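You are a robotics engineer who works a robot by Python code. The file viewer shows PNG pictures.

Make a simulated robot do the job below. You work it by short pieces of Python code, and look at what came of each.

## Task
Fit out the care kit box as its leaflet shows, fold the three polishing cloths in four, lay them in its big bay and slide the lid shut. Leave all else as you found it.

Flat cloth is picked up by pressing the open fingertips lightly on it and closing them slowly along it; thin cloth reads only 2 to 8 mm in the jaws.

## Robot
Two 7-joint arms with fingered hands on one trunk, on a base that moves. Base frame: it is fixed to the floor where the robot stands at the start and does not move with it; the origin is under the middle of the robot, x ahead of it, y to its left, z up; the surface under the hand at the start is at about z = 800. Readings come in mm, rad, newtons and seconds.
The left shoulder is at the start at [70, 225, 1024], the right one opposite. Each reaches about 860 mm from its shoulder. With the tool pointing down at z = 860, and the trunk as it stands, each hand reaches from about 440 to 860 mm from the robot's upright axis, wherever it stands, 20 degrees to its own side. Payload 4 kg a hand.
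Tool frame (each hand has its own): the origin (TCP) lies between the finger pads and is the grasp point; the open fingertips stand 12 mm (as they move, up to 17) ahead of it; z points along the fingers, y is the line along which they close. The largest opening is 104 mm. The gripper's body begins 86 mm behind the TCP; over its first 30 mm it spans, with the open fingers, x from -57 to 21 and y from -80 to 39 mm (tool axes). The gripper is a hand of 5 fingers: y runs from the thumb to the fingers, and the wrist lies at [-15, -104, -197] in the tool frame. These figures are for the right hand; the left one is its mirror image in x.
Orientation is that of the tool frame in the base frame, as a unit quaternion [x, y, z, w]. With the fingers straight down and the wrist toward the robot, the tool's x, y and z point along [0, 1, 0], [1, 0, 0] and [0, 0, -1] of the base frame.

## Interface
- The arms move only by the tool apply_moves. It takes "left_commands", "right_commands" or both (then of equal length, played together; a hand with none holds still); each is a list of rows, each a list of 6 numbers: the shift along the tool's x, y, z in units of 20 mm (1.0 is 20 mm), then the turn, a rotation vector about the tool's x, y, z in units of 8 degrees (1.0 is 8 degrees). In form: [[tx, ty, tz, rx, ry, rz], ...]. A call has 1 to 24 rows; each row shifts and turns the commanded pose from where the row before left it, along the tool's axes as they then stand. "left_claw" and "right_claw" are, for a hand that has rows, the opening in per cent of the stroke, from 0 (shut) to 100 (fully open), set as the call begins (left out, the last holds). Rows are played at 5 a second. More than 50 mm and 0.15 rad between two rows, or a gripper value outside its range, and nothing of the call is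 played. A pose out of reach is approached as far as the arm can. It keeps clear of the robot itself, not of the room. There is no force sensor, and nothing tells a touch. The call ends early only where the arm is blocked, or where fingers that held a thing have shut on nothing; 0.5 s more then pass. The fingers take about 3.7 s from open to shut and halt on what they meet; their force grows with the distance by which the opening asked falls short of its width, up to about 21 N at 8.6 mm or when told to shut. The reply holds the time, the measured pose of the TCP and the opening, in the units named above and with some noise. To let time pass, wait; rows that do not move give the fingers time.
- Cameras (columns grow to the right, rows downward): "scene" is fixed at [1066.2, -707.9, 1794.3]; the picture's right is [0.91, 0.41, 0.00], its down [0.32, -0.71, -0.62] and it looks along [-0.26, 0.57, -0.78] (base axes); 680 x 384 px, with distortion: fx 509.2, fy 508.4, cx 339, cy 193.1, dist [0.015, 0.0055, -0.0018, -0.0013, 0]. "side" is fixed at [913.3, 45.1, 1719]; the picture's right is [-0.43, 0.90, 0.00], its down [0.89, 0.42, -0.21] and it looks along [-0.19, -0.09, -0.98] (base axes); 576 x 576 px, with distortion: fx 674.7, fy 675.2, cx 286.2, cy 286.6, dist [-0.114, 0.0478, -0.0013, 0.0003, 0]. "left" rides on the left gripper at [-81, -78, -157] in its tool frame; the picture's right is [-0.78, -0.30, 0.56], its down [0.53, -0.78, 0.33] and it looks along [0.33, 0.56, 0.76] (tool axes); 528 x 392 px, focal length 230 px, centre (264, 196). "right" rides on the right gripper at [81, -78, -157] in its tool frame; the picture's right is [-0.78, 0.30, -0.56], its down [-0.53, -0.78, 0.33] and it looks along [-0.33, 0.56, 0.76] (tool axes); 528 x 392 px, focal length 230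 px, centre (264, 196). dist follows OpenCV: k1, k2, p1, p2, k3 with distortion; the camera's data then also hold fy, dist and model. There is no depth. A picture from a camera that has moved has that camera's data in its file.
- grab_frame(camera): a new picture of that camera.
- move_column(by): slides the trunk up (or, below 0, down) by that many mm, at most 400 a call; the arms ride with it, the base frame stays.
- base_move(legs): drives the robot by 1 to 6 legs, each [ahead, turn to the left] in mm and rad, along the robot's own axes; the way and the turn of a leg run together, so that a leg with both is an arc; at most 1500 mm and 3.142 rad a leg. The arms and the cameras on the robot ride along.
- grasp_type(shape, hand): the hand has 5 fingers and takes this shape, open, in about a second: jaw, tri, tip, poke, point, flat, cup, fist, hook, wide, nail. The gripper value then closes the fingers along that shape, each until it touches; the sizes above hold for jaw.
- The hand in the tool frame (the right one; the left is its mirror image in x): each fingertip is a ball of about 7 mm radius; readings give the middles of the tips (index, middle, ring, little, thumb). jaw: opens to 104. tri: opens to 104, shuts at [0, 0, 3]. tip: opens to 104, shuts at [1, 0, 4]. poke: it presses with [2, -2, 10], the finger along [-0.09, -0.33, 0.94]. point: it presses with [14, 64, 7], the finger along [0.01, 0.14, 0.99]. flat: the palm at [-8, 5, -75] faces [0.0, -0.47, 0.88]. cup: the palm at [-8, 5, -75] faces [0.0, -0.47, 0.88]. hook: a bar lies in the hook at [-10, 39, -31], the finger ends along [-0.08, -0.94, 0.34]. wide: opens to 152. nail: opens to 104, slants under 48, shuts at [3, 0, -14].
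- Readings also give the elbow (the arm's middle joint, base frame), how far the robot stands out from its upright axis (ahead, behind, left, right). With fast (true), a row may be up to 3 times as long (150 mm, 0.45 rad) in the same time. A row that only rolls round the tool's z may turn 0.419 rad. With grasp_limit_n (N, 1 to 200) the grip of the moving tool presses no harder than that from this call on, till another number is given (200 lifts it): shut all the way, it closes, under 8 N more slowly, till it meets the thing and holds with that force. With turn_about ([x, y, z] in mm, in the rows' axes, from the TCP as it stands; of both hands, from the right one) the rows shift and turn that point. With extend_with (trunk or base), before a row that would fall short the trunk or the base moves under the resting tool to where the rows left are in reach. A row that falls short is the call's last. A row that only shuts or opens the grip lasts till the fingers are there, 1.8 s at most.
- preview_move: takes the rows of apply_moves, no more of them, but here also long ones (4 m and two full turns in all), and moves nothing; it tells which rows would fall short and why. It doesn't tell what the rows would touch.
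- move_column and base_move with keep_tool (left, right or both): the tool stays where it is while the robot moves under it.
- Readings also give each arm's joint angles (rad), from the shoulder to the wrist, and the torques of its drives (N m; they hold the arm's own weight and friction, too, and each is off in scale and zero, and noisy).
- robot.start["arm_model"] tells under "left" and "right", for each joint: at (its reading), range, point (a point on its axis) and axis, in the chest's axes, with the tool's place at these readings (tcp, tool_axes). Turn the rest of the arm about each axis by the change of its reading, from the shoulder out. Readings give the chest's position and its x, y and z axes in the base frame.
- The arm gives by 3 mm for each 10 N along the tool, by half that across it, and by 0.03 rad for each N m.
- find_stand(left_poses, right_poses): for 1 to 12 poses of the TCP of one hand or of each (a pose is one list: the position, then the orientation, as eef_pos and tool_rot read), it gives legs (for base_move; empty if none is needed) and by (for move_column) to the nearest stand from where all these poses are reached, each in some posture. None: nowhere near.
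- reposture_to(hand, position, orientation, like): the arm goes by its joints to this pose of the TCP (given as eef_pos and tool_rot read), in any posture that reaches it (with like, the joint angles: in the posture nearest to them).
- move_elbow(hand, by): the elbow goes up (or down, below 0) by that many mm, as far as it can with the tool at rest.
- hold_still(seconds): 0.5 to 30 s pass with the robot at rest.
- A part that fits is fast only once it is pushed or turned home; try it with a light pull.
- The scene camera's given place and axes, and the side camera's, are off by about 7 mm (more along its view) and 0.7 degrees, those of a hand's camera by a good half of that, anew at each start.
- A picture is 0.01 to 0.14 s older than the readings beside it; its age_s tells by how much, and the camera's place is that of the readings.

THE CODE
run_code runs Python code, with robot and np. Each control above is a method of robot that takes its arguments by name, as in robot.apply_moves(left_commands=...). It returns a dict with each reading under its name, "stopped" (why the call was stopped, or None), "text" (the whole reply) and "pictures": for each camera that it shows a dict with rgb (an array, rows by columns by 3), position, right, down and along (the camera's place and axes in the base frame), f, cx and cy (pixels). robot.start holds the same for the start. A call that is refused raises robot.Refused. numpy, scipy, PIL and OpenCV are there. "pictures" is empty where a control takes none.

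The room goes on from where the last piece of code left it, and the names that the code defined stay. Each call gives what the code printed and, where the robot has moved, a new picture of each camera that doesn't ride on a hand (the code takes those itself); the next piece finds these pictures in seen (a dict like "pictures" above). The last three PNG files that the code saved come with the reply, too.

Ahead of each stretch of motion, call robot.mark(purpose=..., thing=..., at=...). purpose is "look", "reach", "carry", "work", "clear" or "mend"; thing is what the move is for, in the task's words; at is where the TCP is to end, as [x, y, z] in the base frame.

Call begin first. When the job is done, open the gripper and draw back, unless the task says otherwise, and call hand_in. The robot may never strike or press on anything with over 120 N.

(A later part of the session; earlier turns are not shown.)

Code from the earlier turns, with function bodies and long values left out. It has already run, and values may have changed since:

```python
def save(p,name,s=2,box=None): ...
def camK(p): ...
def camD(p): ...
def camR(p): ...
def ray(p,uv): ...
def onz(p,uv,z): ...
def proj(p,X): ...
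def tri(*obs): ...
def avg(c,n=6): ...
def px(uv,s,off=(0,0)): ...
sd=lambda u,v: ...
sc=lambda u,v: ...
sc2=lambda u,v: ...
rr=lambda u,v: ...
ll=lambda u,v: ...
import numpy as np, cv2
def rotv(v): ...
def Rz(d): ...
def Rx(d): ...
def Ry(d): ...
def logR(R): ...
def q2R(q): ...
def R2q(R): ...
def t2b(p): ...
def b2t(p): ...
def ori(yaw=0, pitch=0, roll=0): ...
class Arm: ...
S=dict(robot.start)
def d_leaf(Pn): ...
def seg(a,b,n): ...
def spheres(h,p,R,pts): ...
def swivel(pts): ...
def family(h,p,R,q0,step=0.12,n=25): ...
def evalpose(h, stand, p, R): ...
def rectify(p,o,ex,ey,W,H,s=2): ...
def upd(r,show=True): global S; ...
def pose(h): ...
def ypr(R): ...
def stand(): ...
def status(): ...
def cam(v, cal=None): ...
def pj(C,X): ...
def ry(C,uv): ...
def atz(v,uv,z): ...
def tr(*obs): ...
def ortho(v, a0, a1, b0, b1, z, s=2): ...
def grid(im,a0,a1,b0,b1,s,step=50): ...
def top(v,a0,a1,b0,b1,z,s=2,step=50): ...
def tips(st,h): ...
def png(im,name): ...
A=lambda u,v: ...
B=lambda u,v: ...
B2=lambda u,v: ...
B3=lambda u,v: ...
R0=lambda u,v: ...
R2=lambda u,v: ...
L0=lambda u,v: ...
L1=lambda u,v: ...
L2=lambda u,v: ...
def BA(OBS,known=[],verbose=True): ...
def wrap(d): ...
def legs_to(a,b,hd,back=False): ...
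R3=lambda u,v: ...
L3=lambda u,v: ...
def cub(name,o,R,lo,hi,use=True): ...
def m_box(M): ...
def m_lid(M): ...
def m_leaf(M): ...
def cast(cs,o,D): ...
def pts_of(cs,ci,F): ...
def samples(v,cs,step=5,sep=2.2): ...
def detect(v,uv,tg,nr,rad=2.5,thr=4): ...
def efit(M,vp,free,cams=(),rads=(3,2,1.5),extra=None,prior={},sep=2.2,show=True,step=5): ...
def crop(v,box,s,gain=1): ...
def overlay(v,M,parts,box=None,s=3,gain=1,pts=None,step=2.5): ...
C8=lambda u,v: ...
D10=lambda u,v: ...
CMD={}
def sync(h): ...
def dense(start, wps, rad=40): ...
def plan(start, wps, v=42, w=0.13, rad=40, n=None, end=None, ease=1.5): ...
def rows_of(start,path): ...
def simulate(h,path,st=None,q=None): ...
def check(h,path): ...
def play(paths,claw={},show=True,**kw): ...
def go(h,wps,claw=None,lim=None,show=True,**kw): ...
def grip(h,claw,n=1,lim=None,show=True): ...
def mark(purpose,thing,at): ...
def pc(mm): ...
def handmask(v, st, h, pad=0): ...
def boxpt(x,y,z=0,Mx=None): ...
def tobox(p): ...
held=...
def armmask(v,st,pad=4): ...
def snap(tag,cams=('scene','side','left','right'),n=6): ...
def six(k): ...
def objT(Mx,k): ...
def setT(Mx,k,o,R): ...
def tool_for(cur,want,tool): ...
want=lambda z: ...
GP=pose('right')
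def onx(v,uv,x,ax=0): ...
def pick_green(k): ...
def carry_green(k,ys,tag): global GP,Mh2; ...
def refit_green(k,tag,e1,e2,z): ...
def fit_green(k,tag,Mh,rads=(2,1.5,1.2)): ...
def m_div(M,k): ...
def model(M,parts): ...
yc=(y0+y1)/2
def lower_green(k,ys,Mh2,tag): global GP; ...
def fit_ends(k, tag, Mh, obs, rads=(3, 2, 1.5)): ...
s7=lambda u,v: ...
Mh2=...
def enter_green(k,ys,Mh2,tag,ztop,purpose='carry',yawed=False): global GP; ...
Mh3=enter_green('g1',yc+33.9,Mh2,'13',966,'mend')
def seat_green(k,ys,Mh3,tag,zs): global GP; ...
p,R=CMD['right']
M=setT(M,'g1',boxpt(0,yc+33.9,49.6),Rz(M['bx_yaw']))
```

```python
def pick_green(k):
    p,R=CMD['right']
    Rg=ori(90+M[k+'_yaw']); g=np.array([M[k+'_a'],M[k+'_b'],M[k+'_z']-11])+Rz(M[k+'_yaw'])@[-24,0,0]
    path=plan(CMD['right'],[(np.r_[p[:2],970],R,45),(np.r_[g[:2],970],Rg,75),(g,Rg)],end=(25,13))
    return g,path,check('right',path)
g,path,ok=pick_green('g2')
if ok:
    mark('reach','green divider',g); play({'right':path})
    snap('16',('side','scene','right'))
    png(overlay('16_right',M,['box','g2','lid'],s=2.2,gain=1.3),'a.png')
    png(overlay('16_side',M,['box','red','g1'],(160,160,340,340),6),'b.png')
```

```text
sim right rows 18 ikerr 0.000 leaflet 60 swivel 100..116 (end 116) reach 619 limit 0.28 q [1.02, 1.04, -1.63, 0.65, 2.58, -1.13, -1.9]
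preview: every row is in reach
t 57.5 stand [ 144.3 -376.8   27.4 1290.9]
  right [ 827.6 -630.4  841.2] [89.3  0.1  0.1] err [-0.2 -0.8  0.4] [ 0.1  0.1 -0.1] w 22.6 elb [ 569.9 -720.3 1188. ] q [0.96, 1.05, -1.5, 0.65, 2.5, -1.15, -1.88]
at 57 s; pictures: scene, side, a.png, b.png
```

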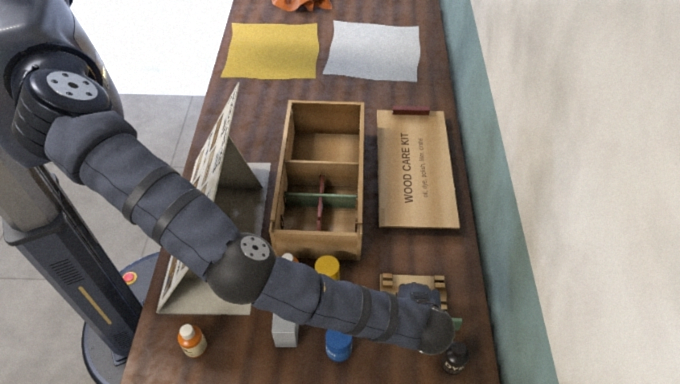

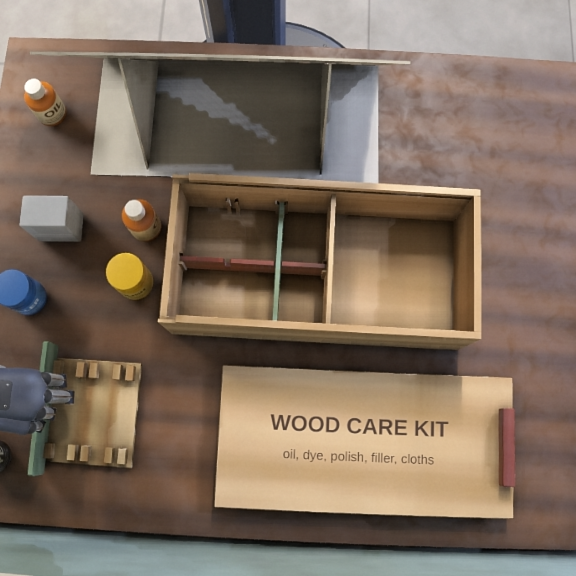

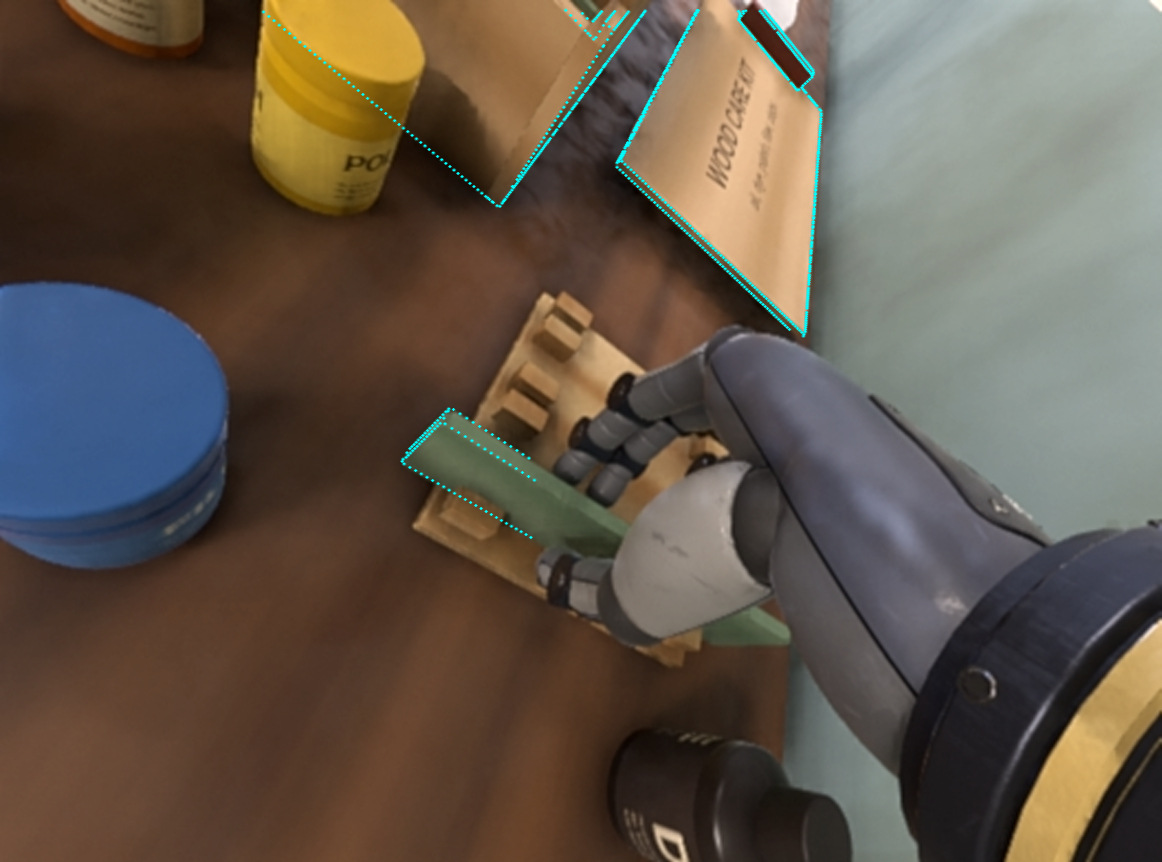

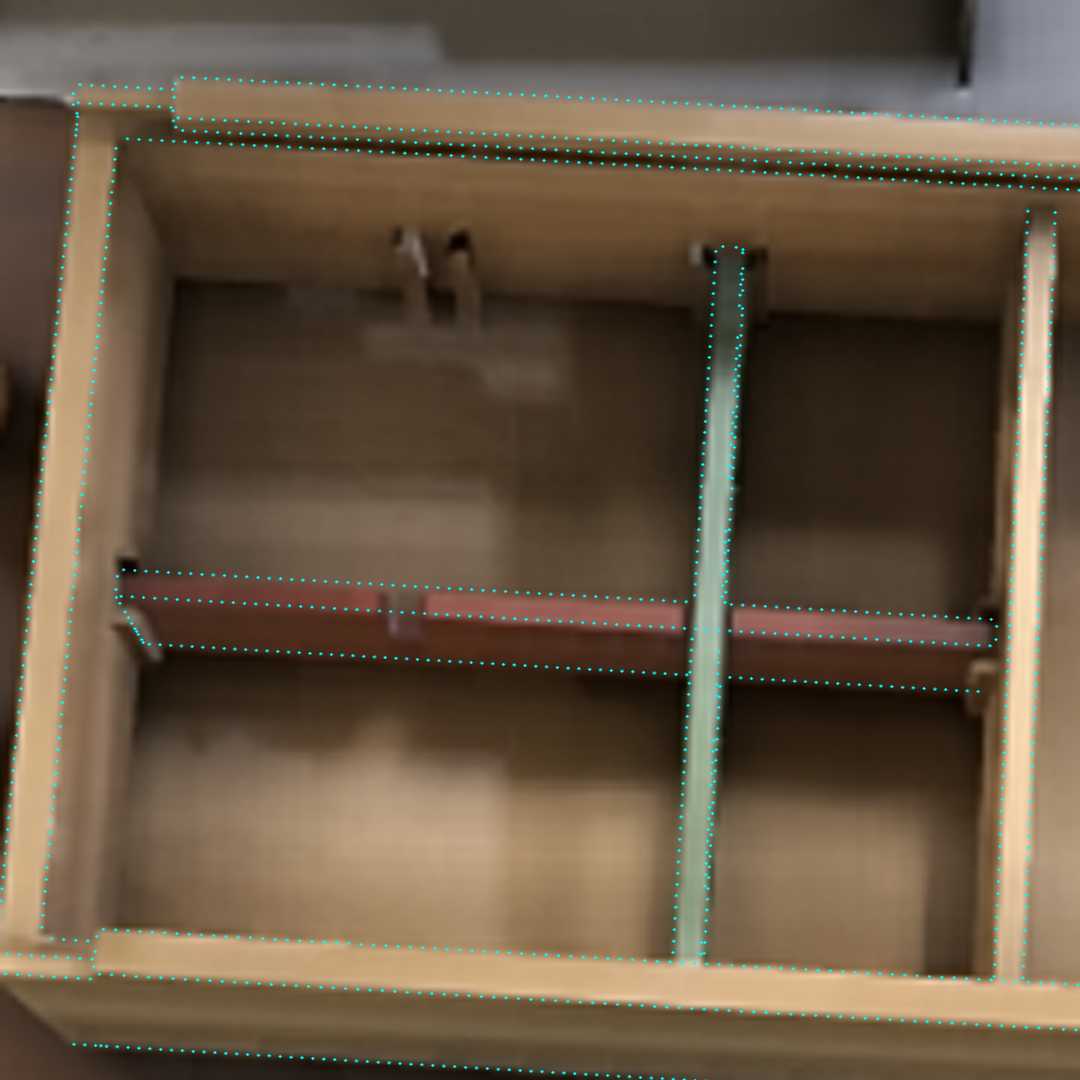

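```python
k='g2'; ys=yc-33.9; tag='17'
grip('right',0,n=1,show=False); print('w',S['right_grip_width'],S['right_fingertips'])
GP=pose('right'); g,Rg=CMD['right']
cur=objT(M,k); hov,Rb=tool_for(cur,(np.r_[boxpt(0,ys)[:2],966],Rz(M['bx_yaw']+12)),CMD['right'])
path=plan(CMD['right'],[(g+[0,0,40],Rg,15),(g+[-10,10,150],Rg,60),(hov+[0,0,35],Rb,30),(hov,Rb)],end=(15,15))
ok=check('right',path); q=simulate('right',path); simulate('right',plan(path[-1],[(hov-[0,0,115],Rg)]),q=q)
if ok and S['right_grip_width']<8:
    mark('carry','green divider',hov); play({'right':path}); print(S['right_fingertips'])
    snap(tag); Mh=held(k,GP,M)
    print([round(float(Mh[x]),2) for x in six(k)])
    png(overlay(tag+'_right',Mh,['box','red','g1',k],(140,110,420,330),5,gain=1.4),'a.png')
    png(overlay(tag+'_side',Mh,['box','red','g1',k],(160,160,340,340),7),'b.png')
    png(overlay(tag+'_scene',Mh,['box','red','g1',k],(270,130,380,240),9),'c.png')
```

```text
w 2.0 [[8.7, 5.6, 4.1], [-8.7, 5.7, 3.8], [-24.9, -6.1, -60.0], [-36.1, -7.3, -67.3], [-0.1, -8.9, 3.3]]
sim right rows 14 ikerr 0.000 leaflet 69 swivel 97..111 (end 99) reach 614 limit 0.39 q [1.23, 1.29, -1.64, 2.02, 1.77, -0.73, -0.78]
preview: every row is in reach
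sim right rows 14 ikerr 0.000 leaflet 69 swivel 97..111 (end 99) reach 614 limit 0.39 q [1.23, 1.29, -1.64, 2.02, 1.77, -0.73, -0.78]
sim right rows 5 ikerr 0.000 leaflet 51 swivel 100..108 (end 108) reach 414 limit 0.51 q [1.04, 1.17, -1.77, 1.86, 1.49, -0.39, -0.53]
t 62.4 stand [ 144.3 -376.6   27.4 1290.6]
  right [ 621.  -402.7  955.5] [101.3   0.1  -0. ] err [-0.2 -0.8  0.5] [ 0.1 -0.   0.1] w 2.0 elb [ 542.8 -775.1 1249. ] q [1.18, 1.3, -1.57, 2.02, 1.76, -0.75, -0.78]
[[8.7, 5.6, 4.1], [-8.7, 5.7, 3.8], [-25.1, -5.0, -66.0], [-37.1, -6.2, -71.8], [-0.1, -8.9, 3.3]]
[644.51, -397.31, 966.38, 11.4, -0.15, 0.09]
at 62 s; pictures: scene, side, a.png, b.png, c.png
```

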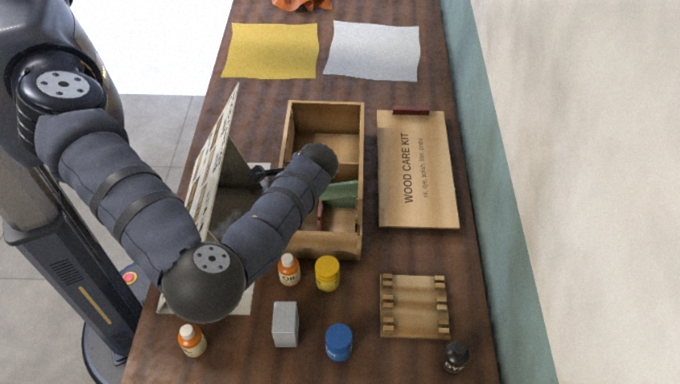

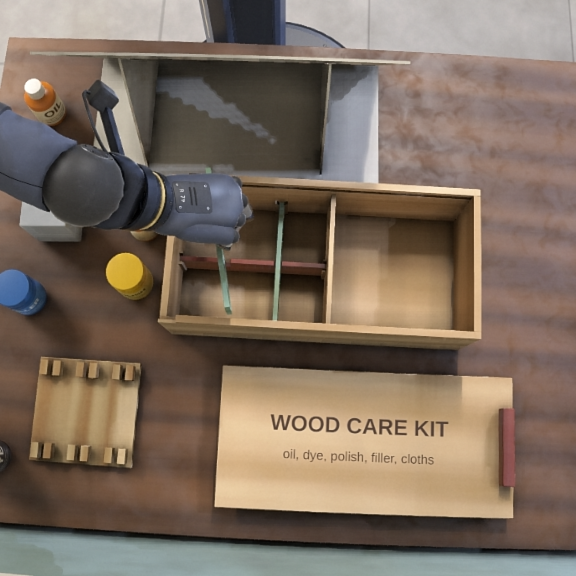

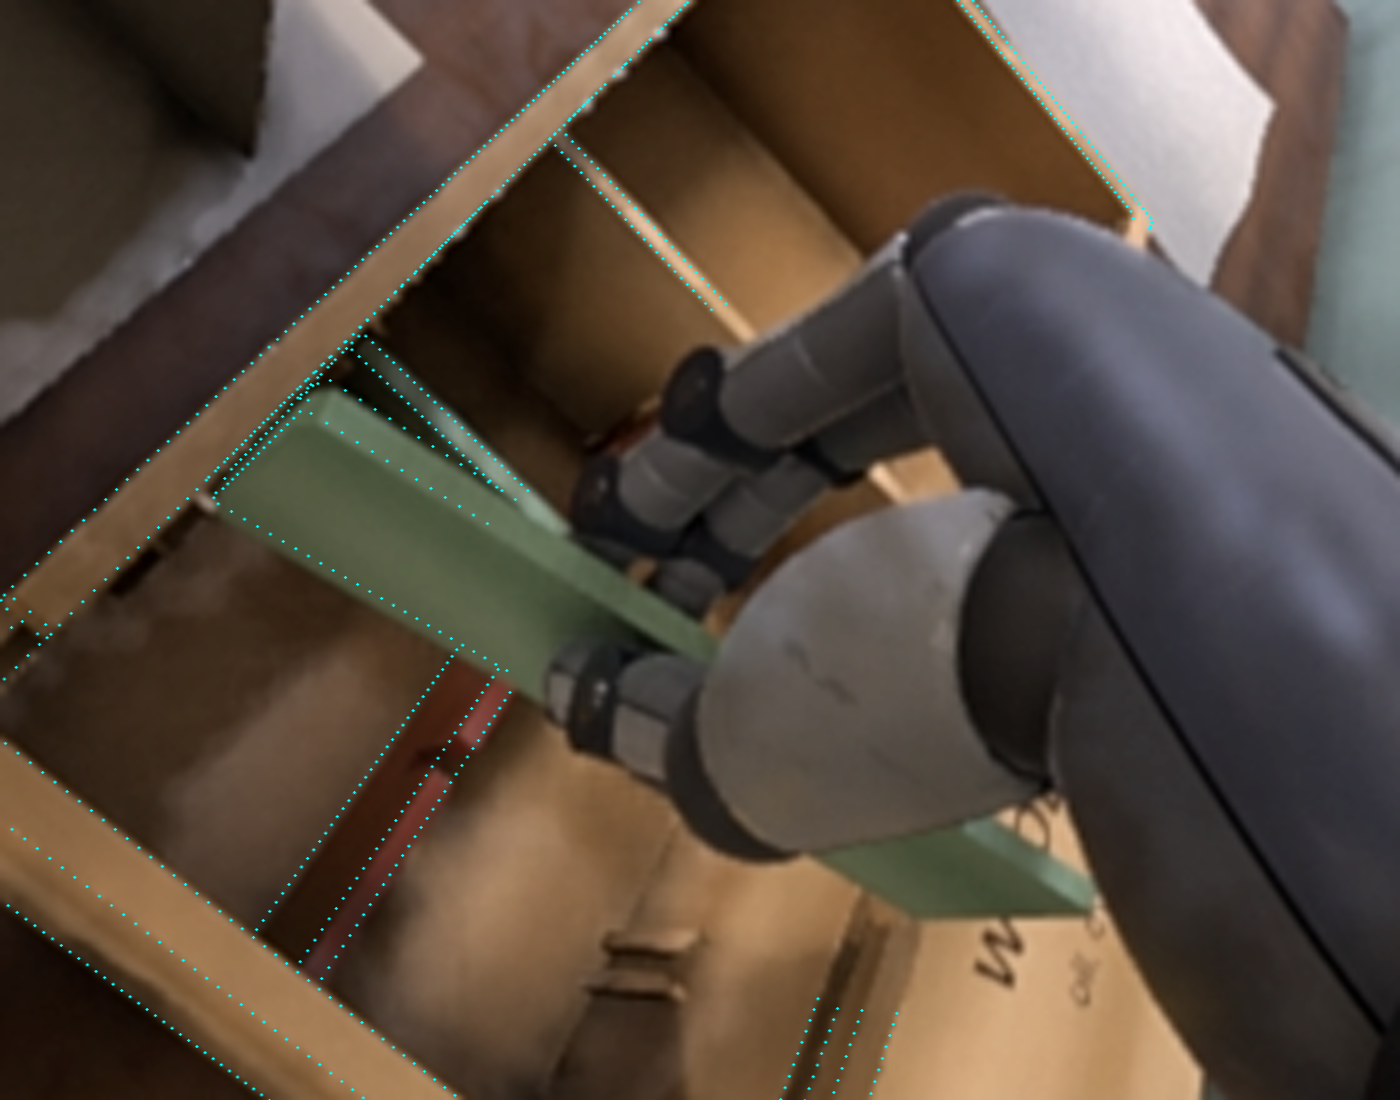

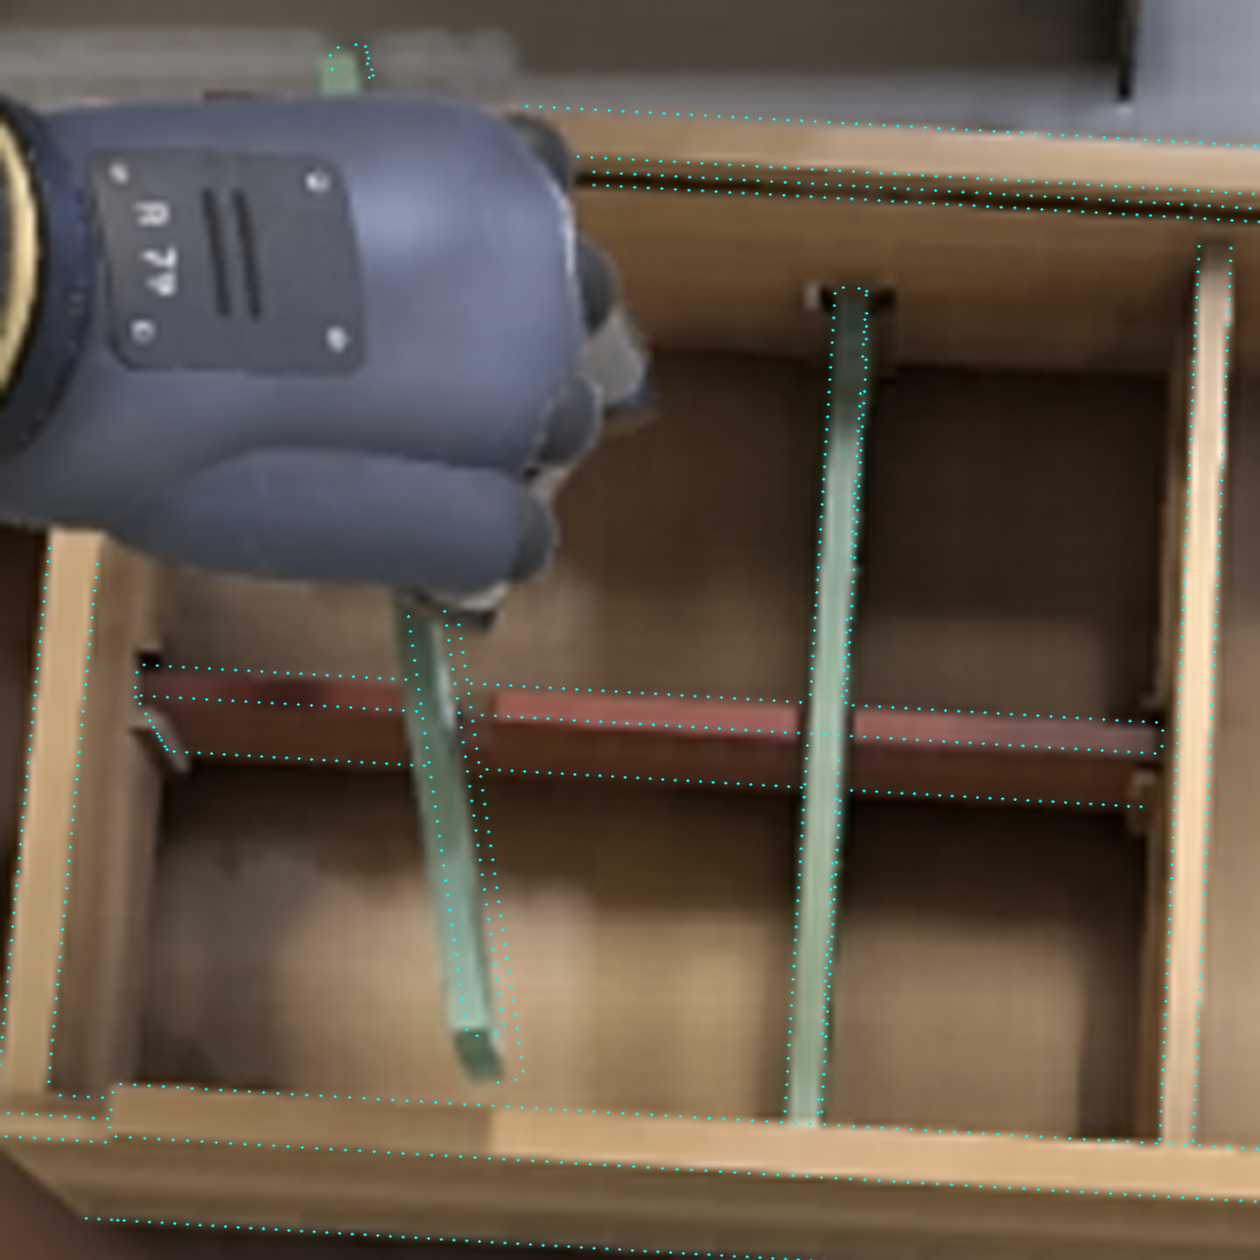

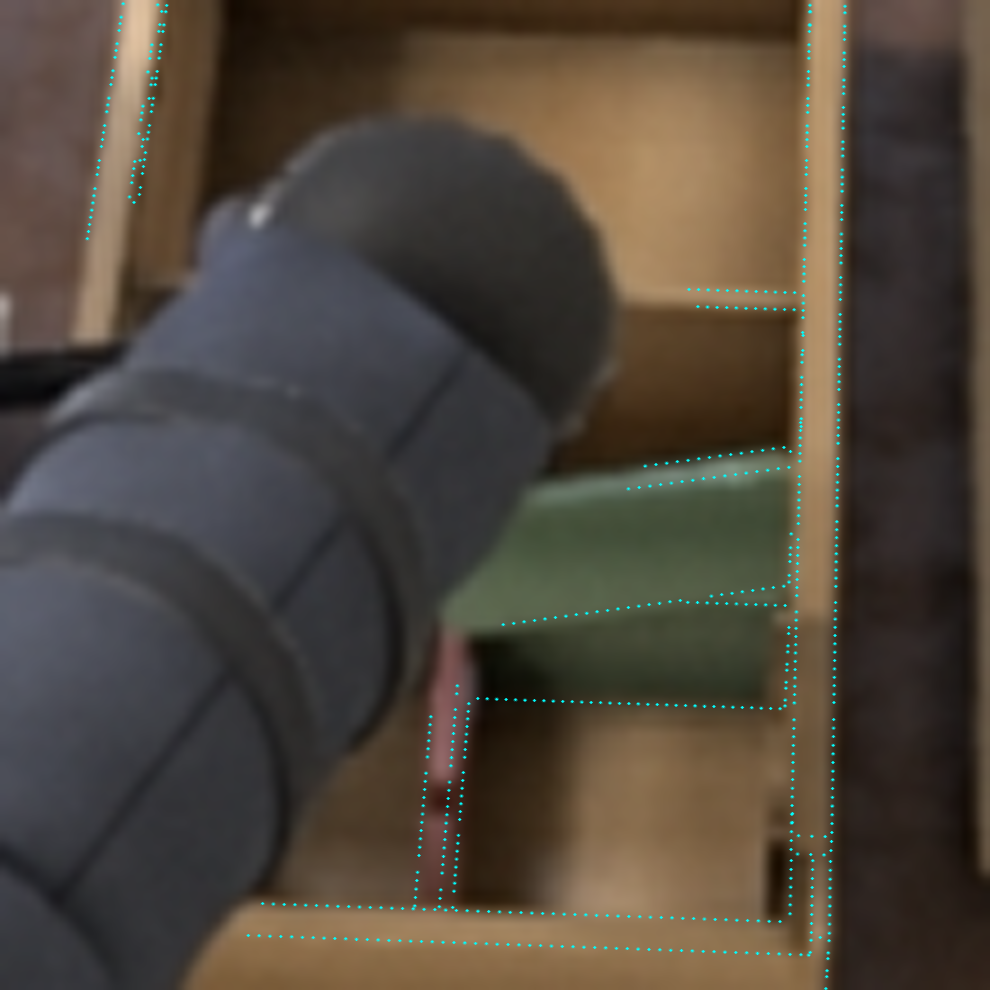

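```python
Mh['g2_b']-=2; Mh['g2_rx']=-2
Mh2=fit_ends('g2','17',Mh,[('17_side',s7(336,46),(-1,0,0)),('17_side',s7(469,1030),(1,0,0)),('17_side',s7(488,1080),(1,0,-1))],rads=(2,1.5,1.5))
print([round(float(Mh2[x]),2) for x in six('g2')])
```

```text
g2_a 644.47(0.12), g2_b -399.47(0.05), g2_z 967.53(0.18), g2_yaw 11.09(0.03), g2_ry -0.20(0.15), g2_rx -0.58(0.15)
{'17_scene': (657, 0.12), '17_side': (1284, 0.12), '17_right': (857, 0.25)}
ends px [ 0.  -0.6  0.   0.3 -0.1 -0. ] in box [  -0.3 -126.7  166.6]
[644.47, -399.47, 967.53, 11.09, -0.2, -0.58]
at 62 s; pictures: a.png, b.png
```

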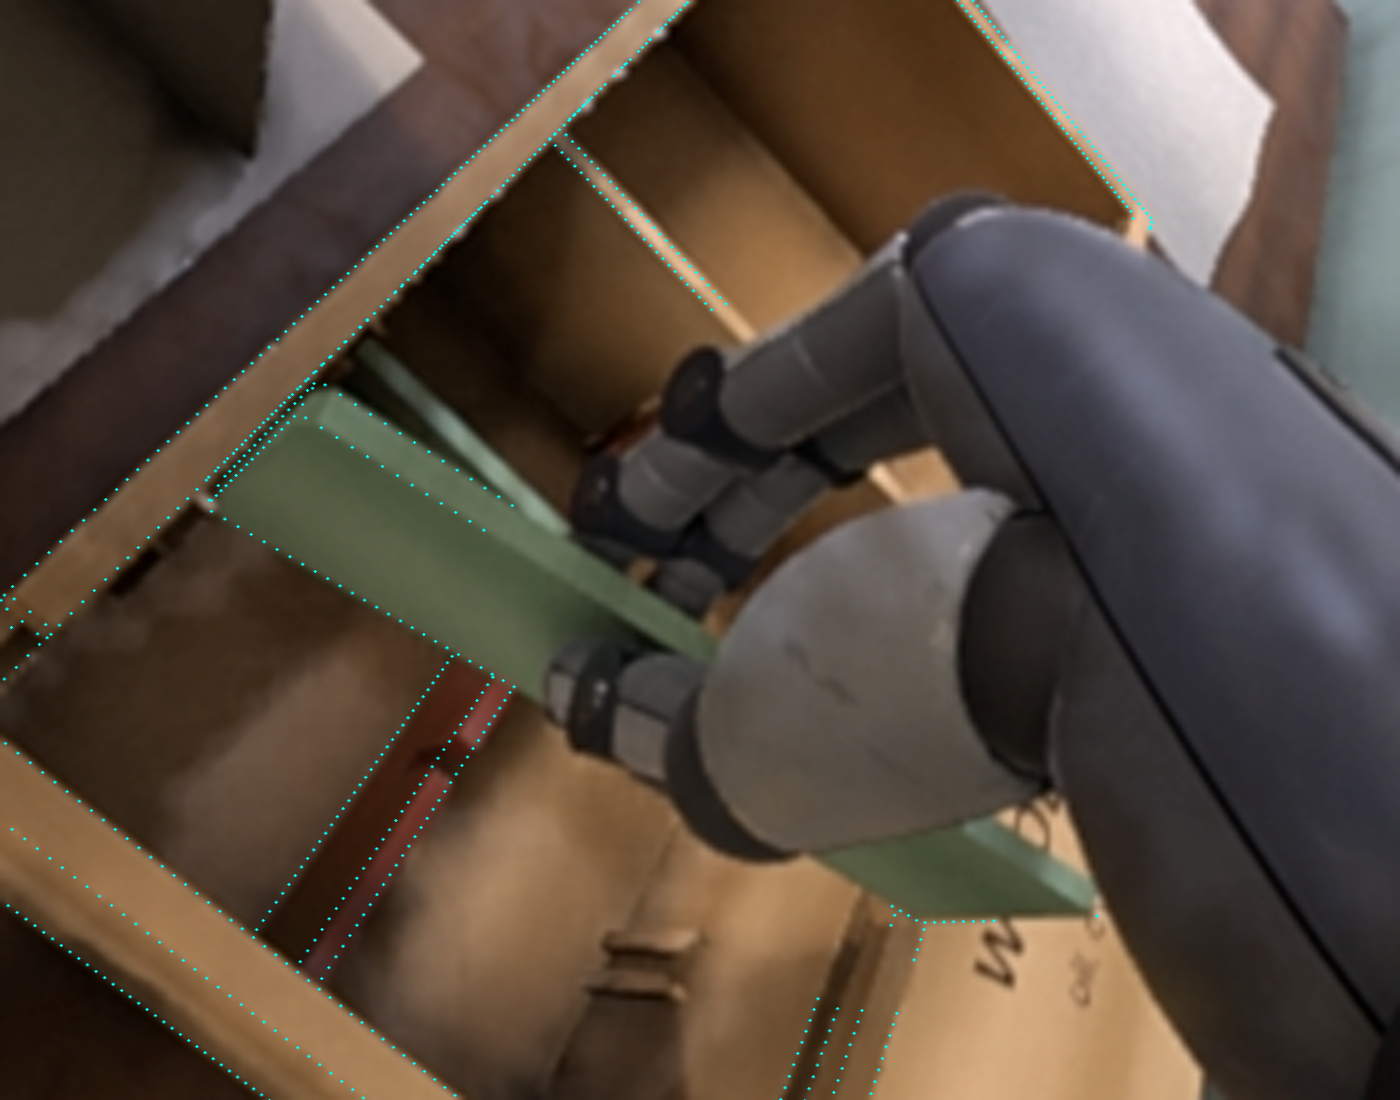

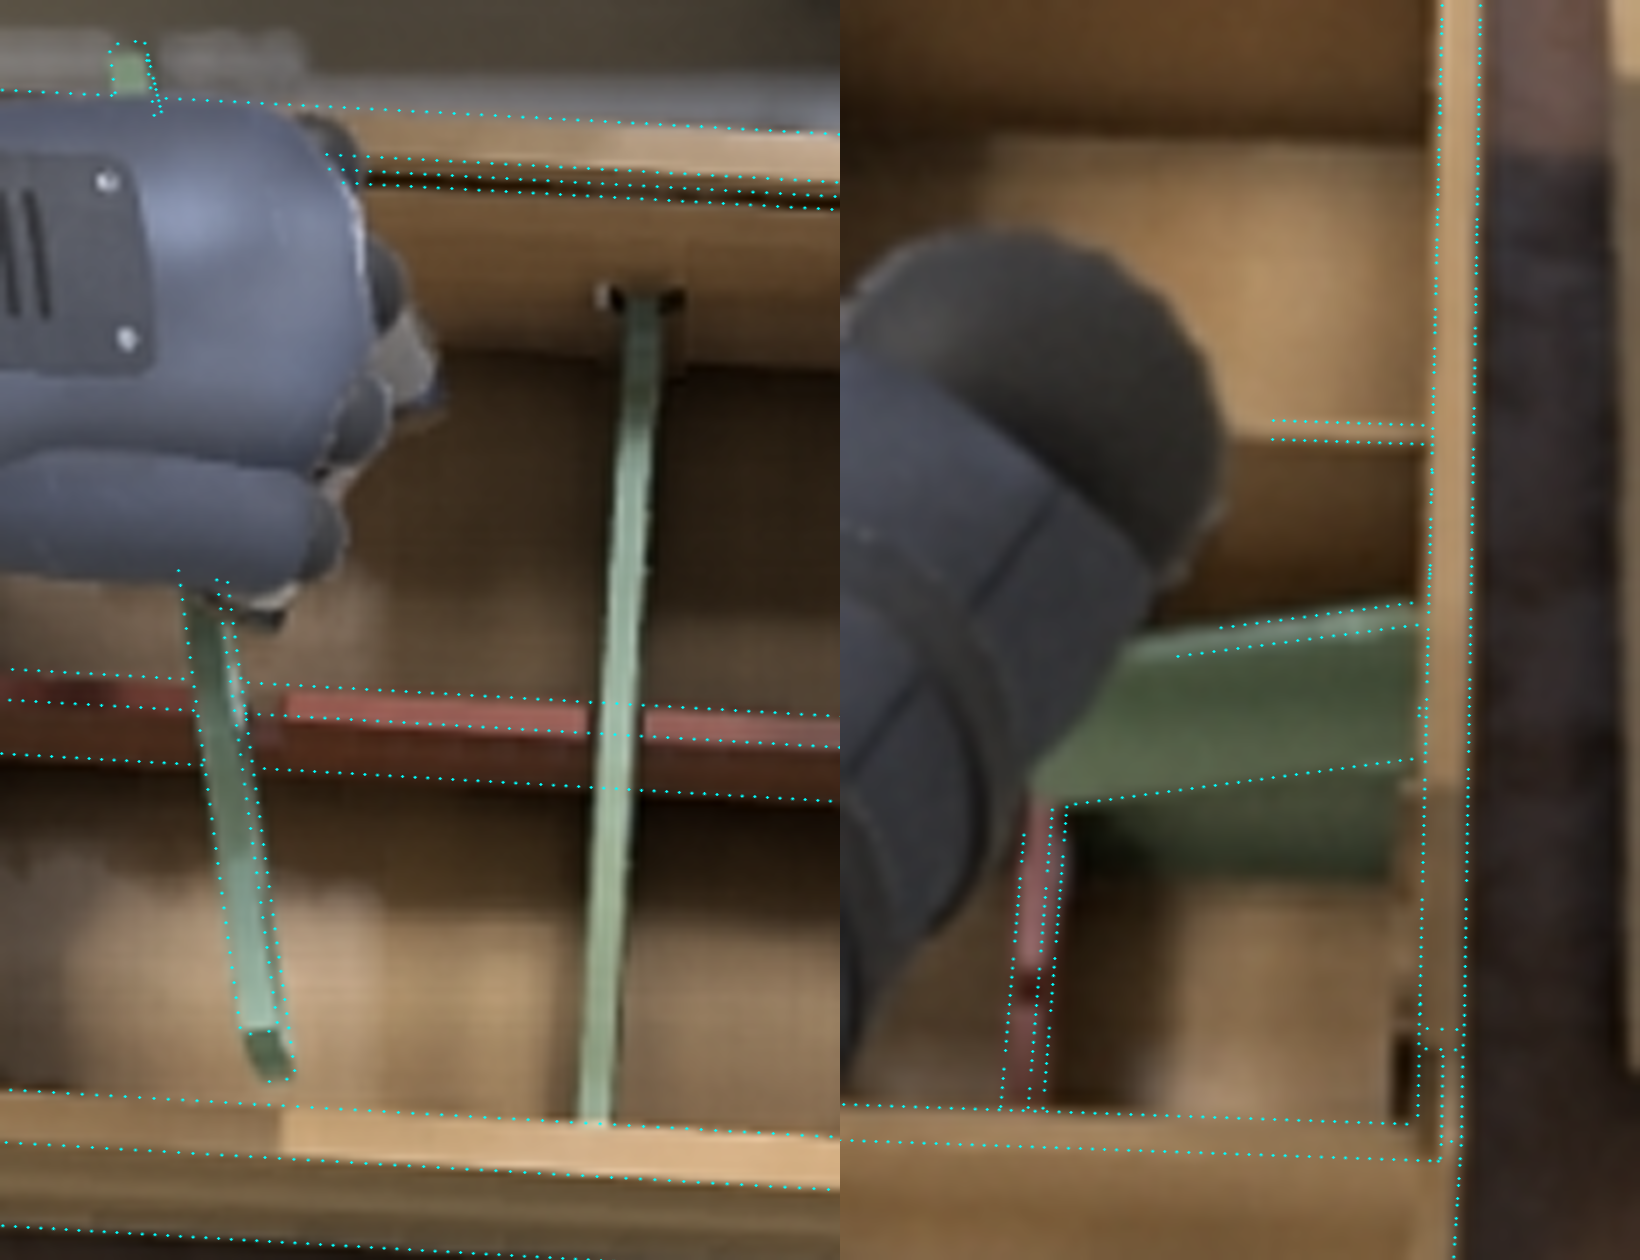

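```python
Mh2['g2_a']=644.7
Mh3=enter_green('g2',yc-33.9,Mh2,'18',964)
```

```text
[ 621.3 -394.7  891.6] [89.3  0.6  0.2]
sim right rows 8 ikerr 0.000 leaflet 42 swivel 98..103 (end 103) reach 390 limit 0.51 q [1.07, 1.24, -1.66, 1.97, 1.48, -0.51, -0.47]
t 64.2 stand [ 144.2 -376.7   27.4 1290.6]
  right [ 620.9 -395.5  892.2] [89.2  0.5  0.4] err [-0.4 -0.8  0.6] [-0.   0.2 -0.1] w 2.0 elb [ 546.7 -765.9 1227. ] q [1.05, 1.24, -1.64, 1.98, 1.48, -0.52, -0.46]
[[8.7, 5.6, 4.1], [-8.2, 7.1, 4.3], [-25.1, -5.0, -66.0], [-37.1, -6.2, -71.8], [-0.1, -8.9, 3.3]]
g2_b -397.07(0.10), g2_z 905.02(0.21), g2_yaw 0.12(0.09), g2_ry 0.58(0.21), g2_rx -0.35(0.17), bx_a 646.65(0.02), bx_b -272.81(0.02), bx_yaw -0.79(0.01)
{'18_scene': (687, 0.12), '18_side': (1335, 0.13), '18_right': (1161, 0.25)}
[644.79, -397.4, 904.05, -1.06, 0.2, -0.15]
in box [  -0.  -124.3  104.1] want -124.45793356193883
at 64 s; pictures: scene, side, a.png, b.png
```

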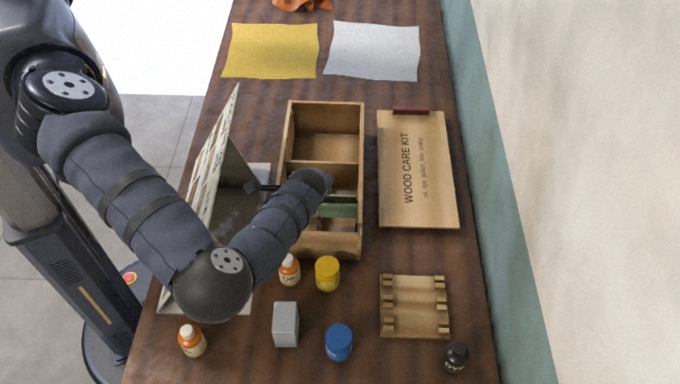

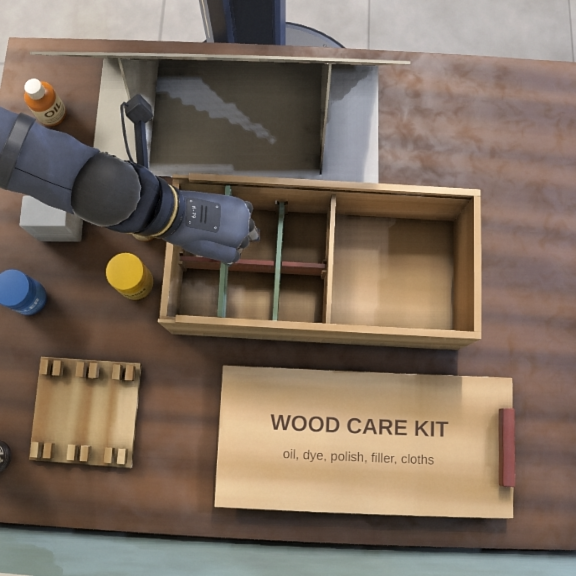

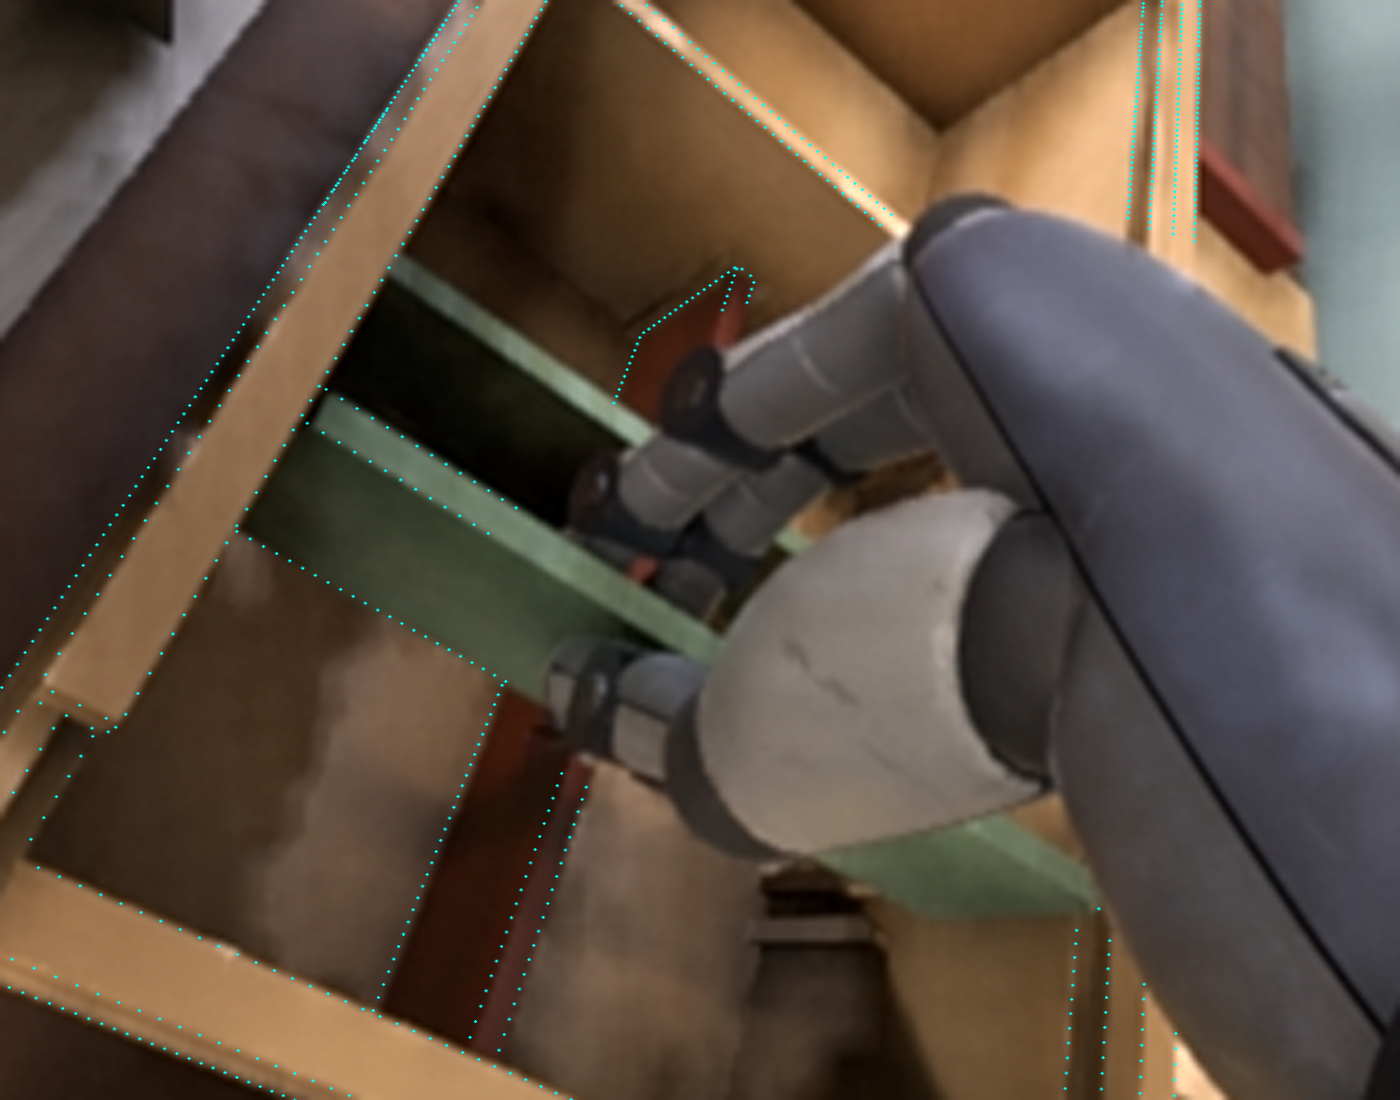

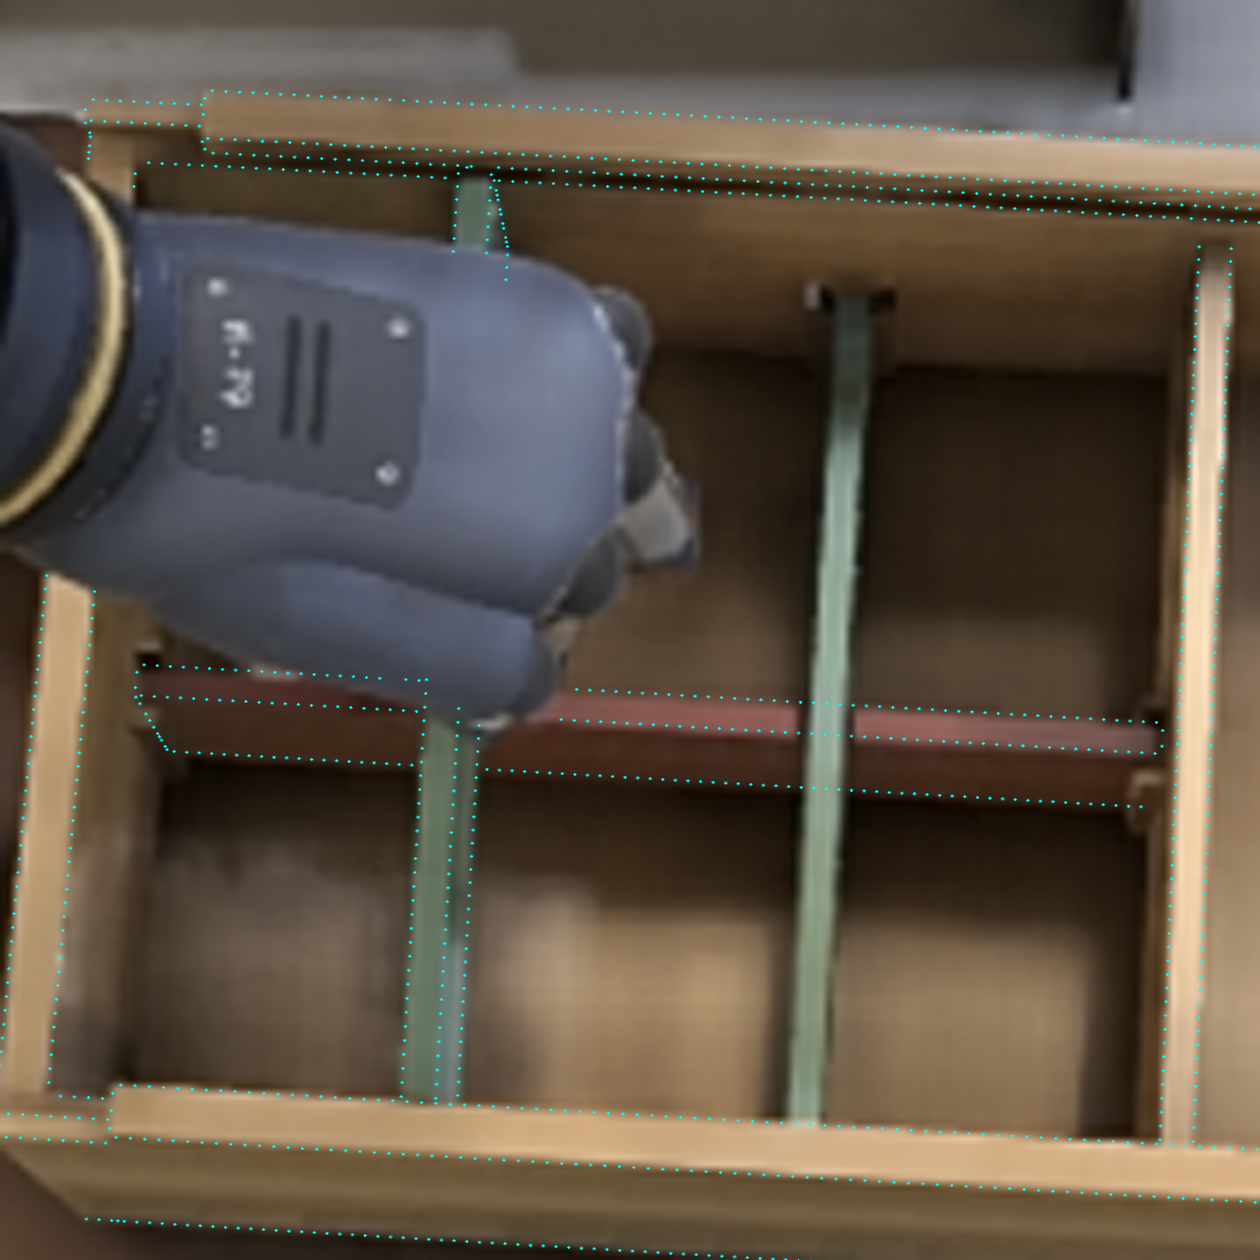

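```python
Mh3['g2_yaw']=-0.1; Mh3['g2_ry']=0.4
seat_green('g2',yc-33.9,Mh3,'19',[886,850])
```

```text
t 65.4 stand [ 142.9 -376.9   27.4 1290.8]
  right [ 620.5 -395.9  875.5] [88.7  1.1 -0.2] err [-0.9 -1.3  3.1] [ 0.2 -0.   0.1] w 2.0 elb [ 547.8 -763.1 1220. ] q [1.01, 1.22, -1.65, 1.95, 1.45, -0.46, -0.47]
resists
at 65 s; pictures: scene, side, a.png, b.png
```

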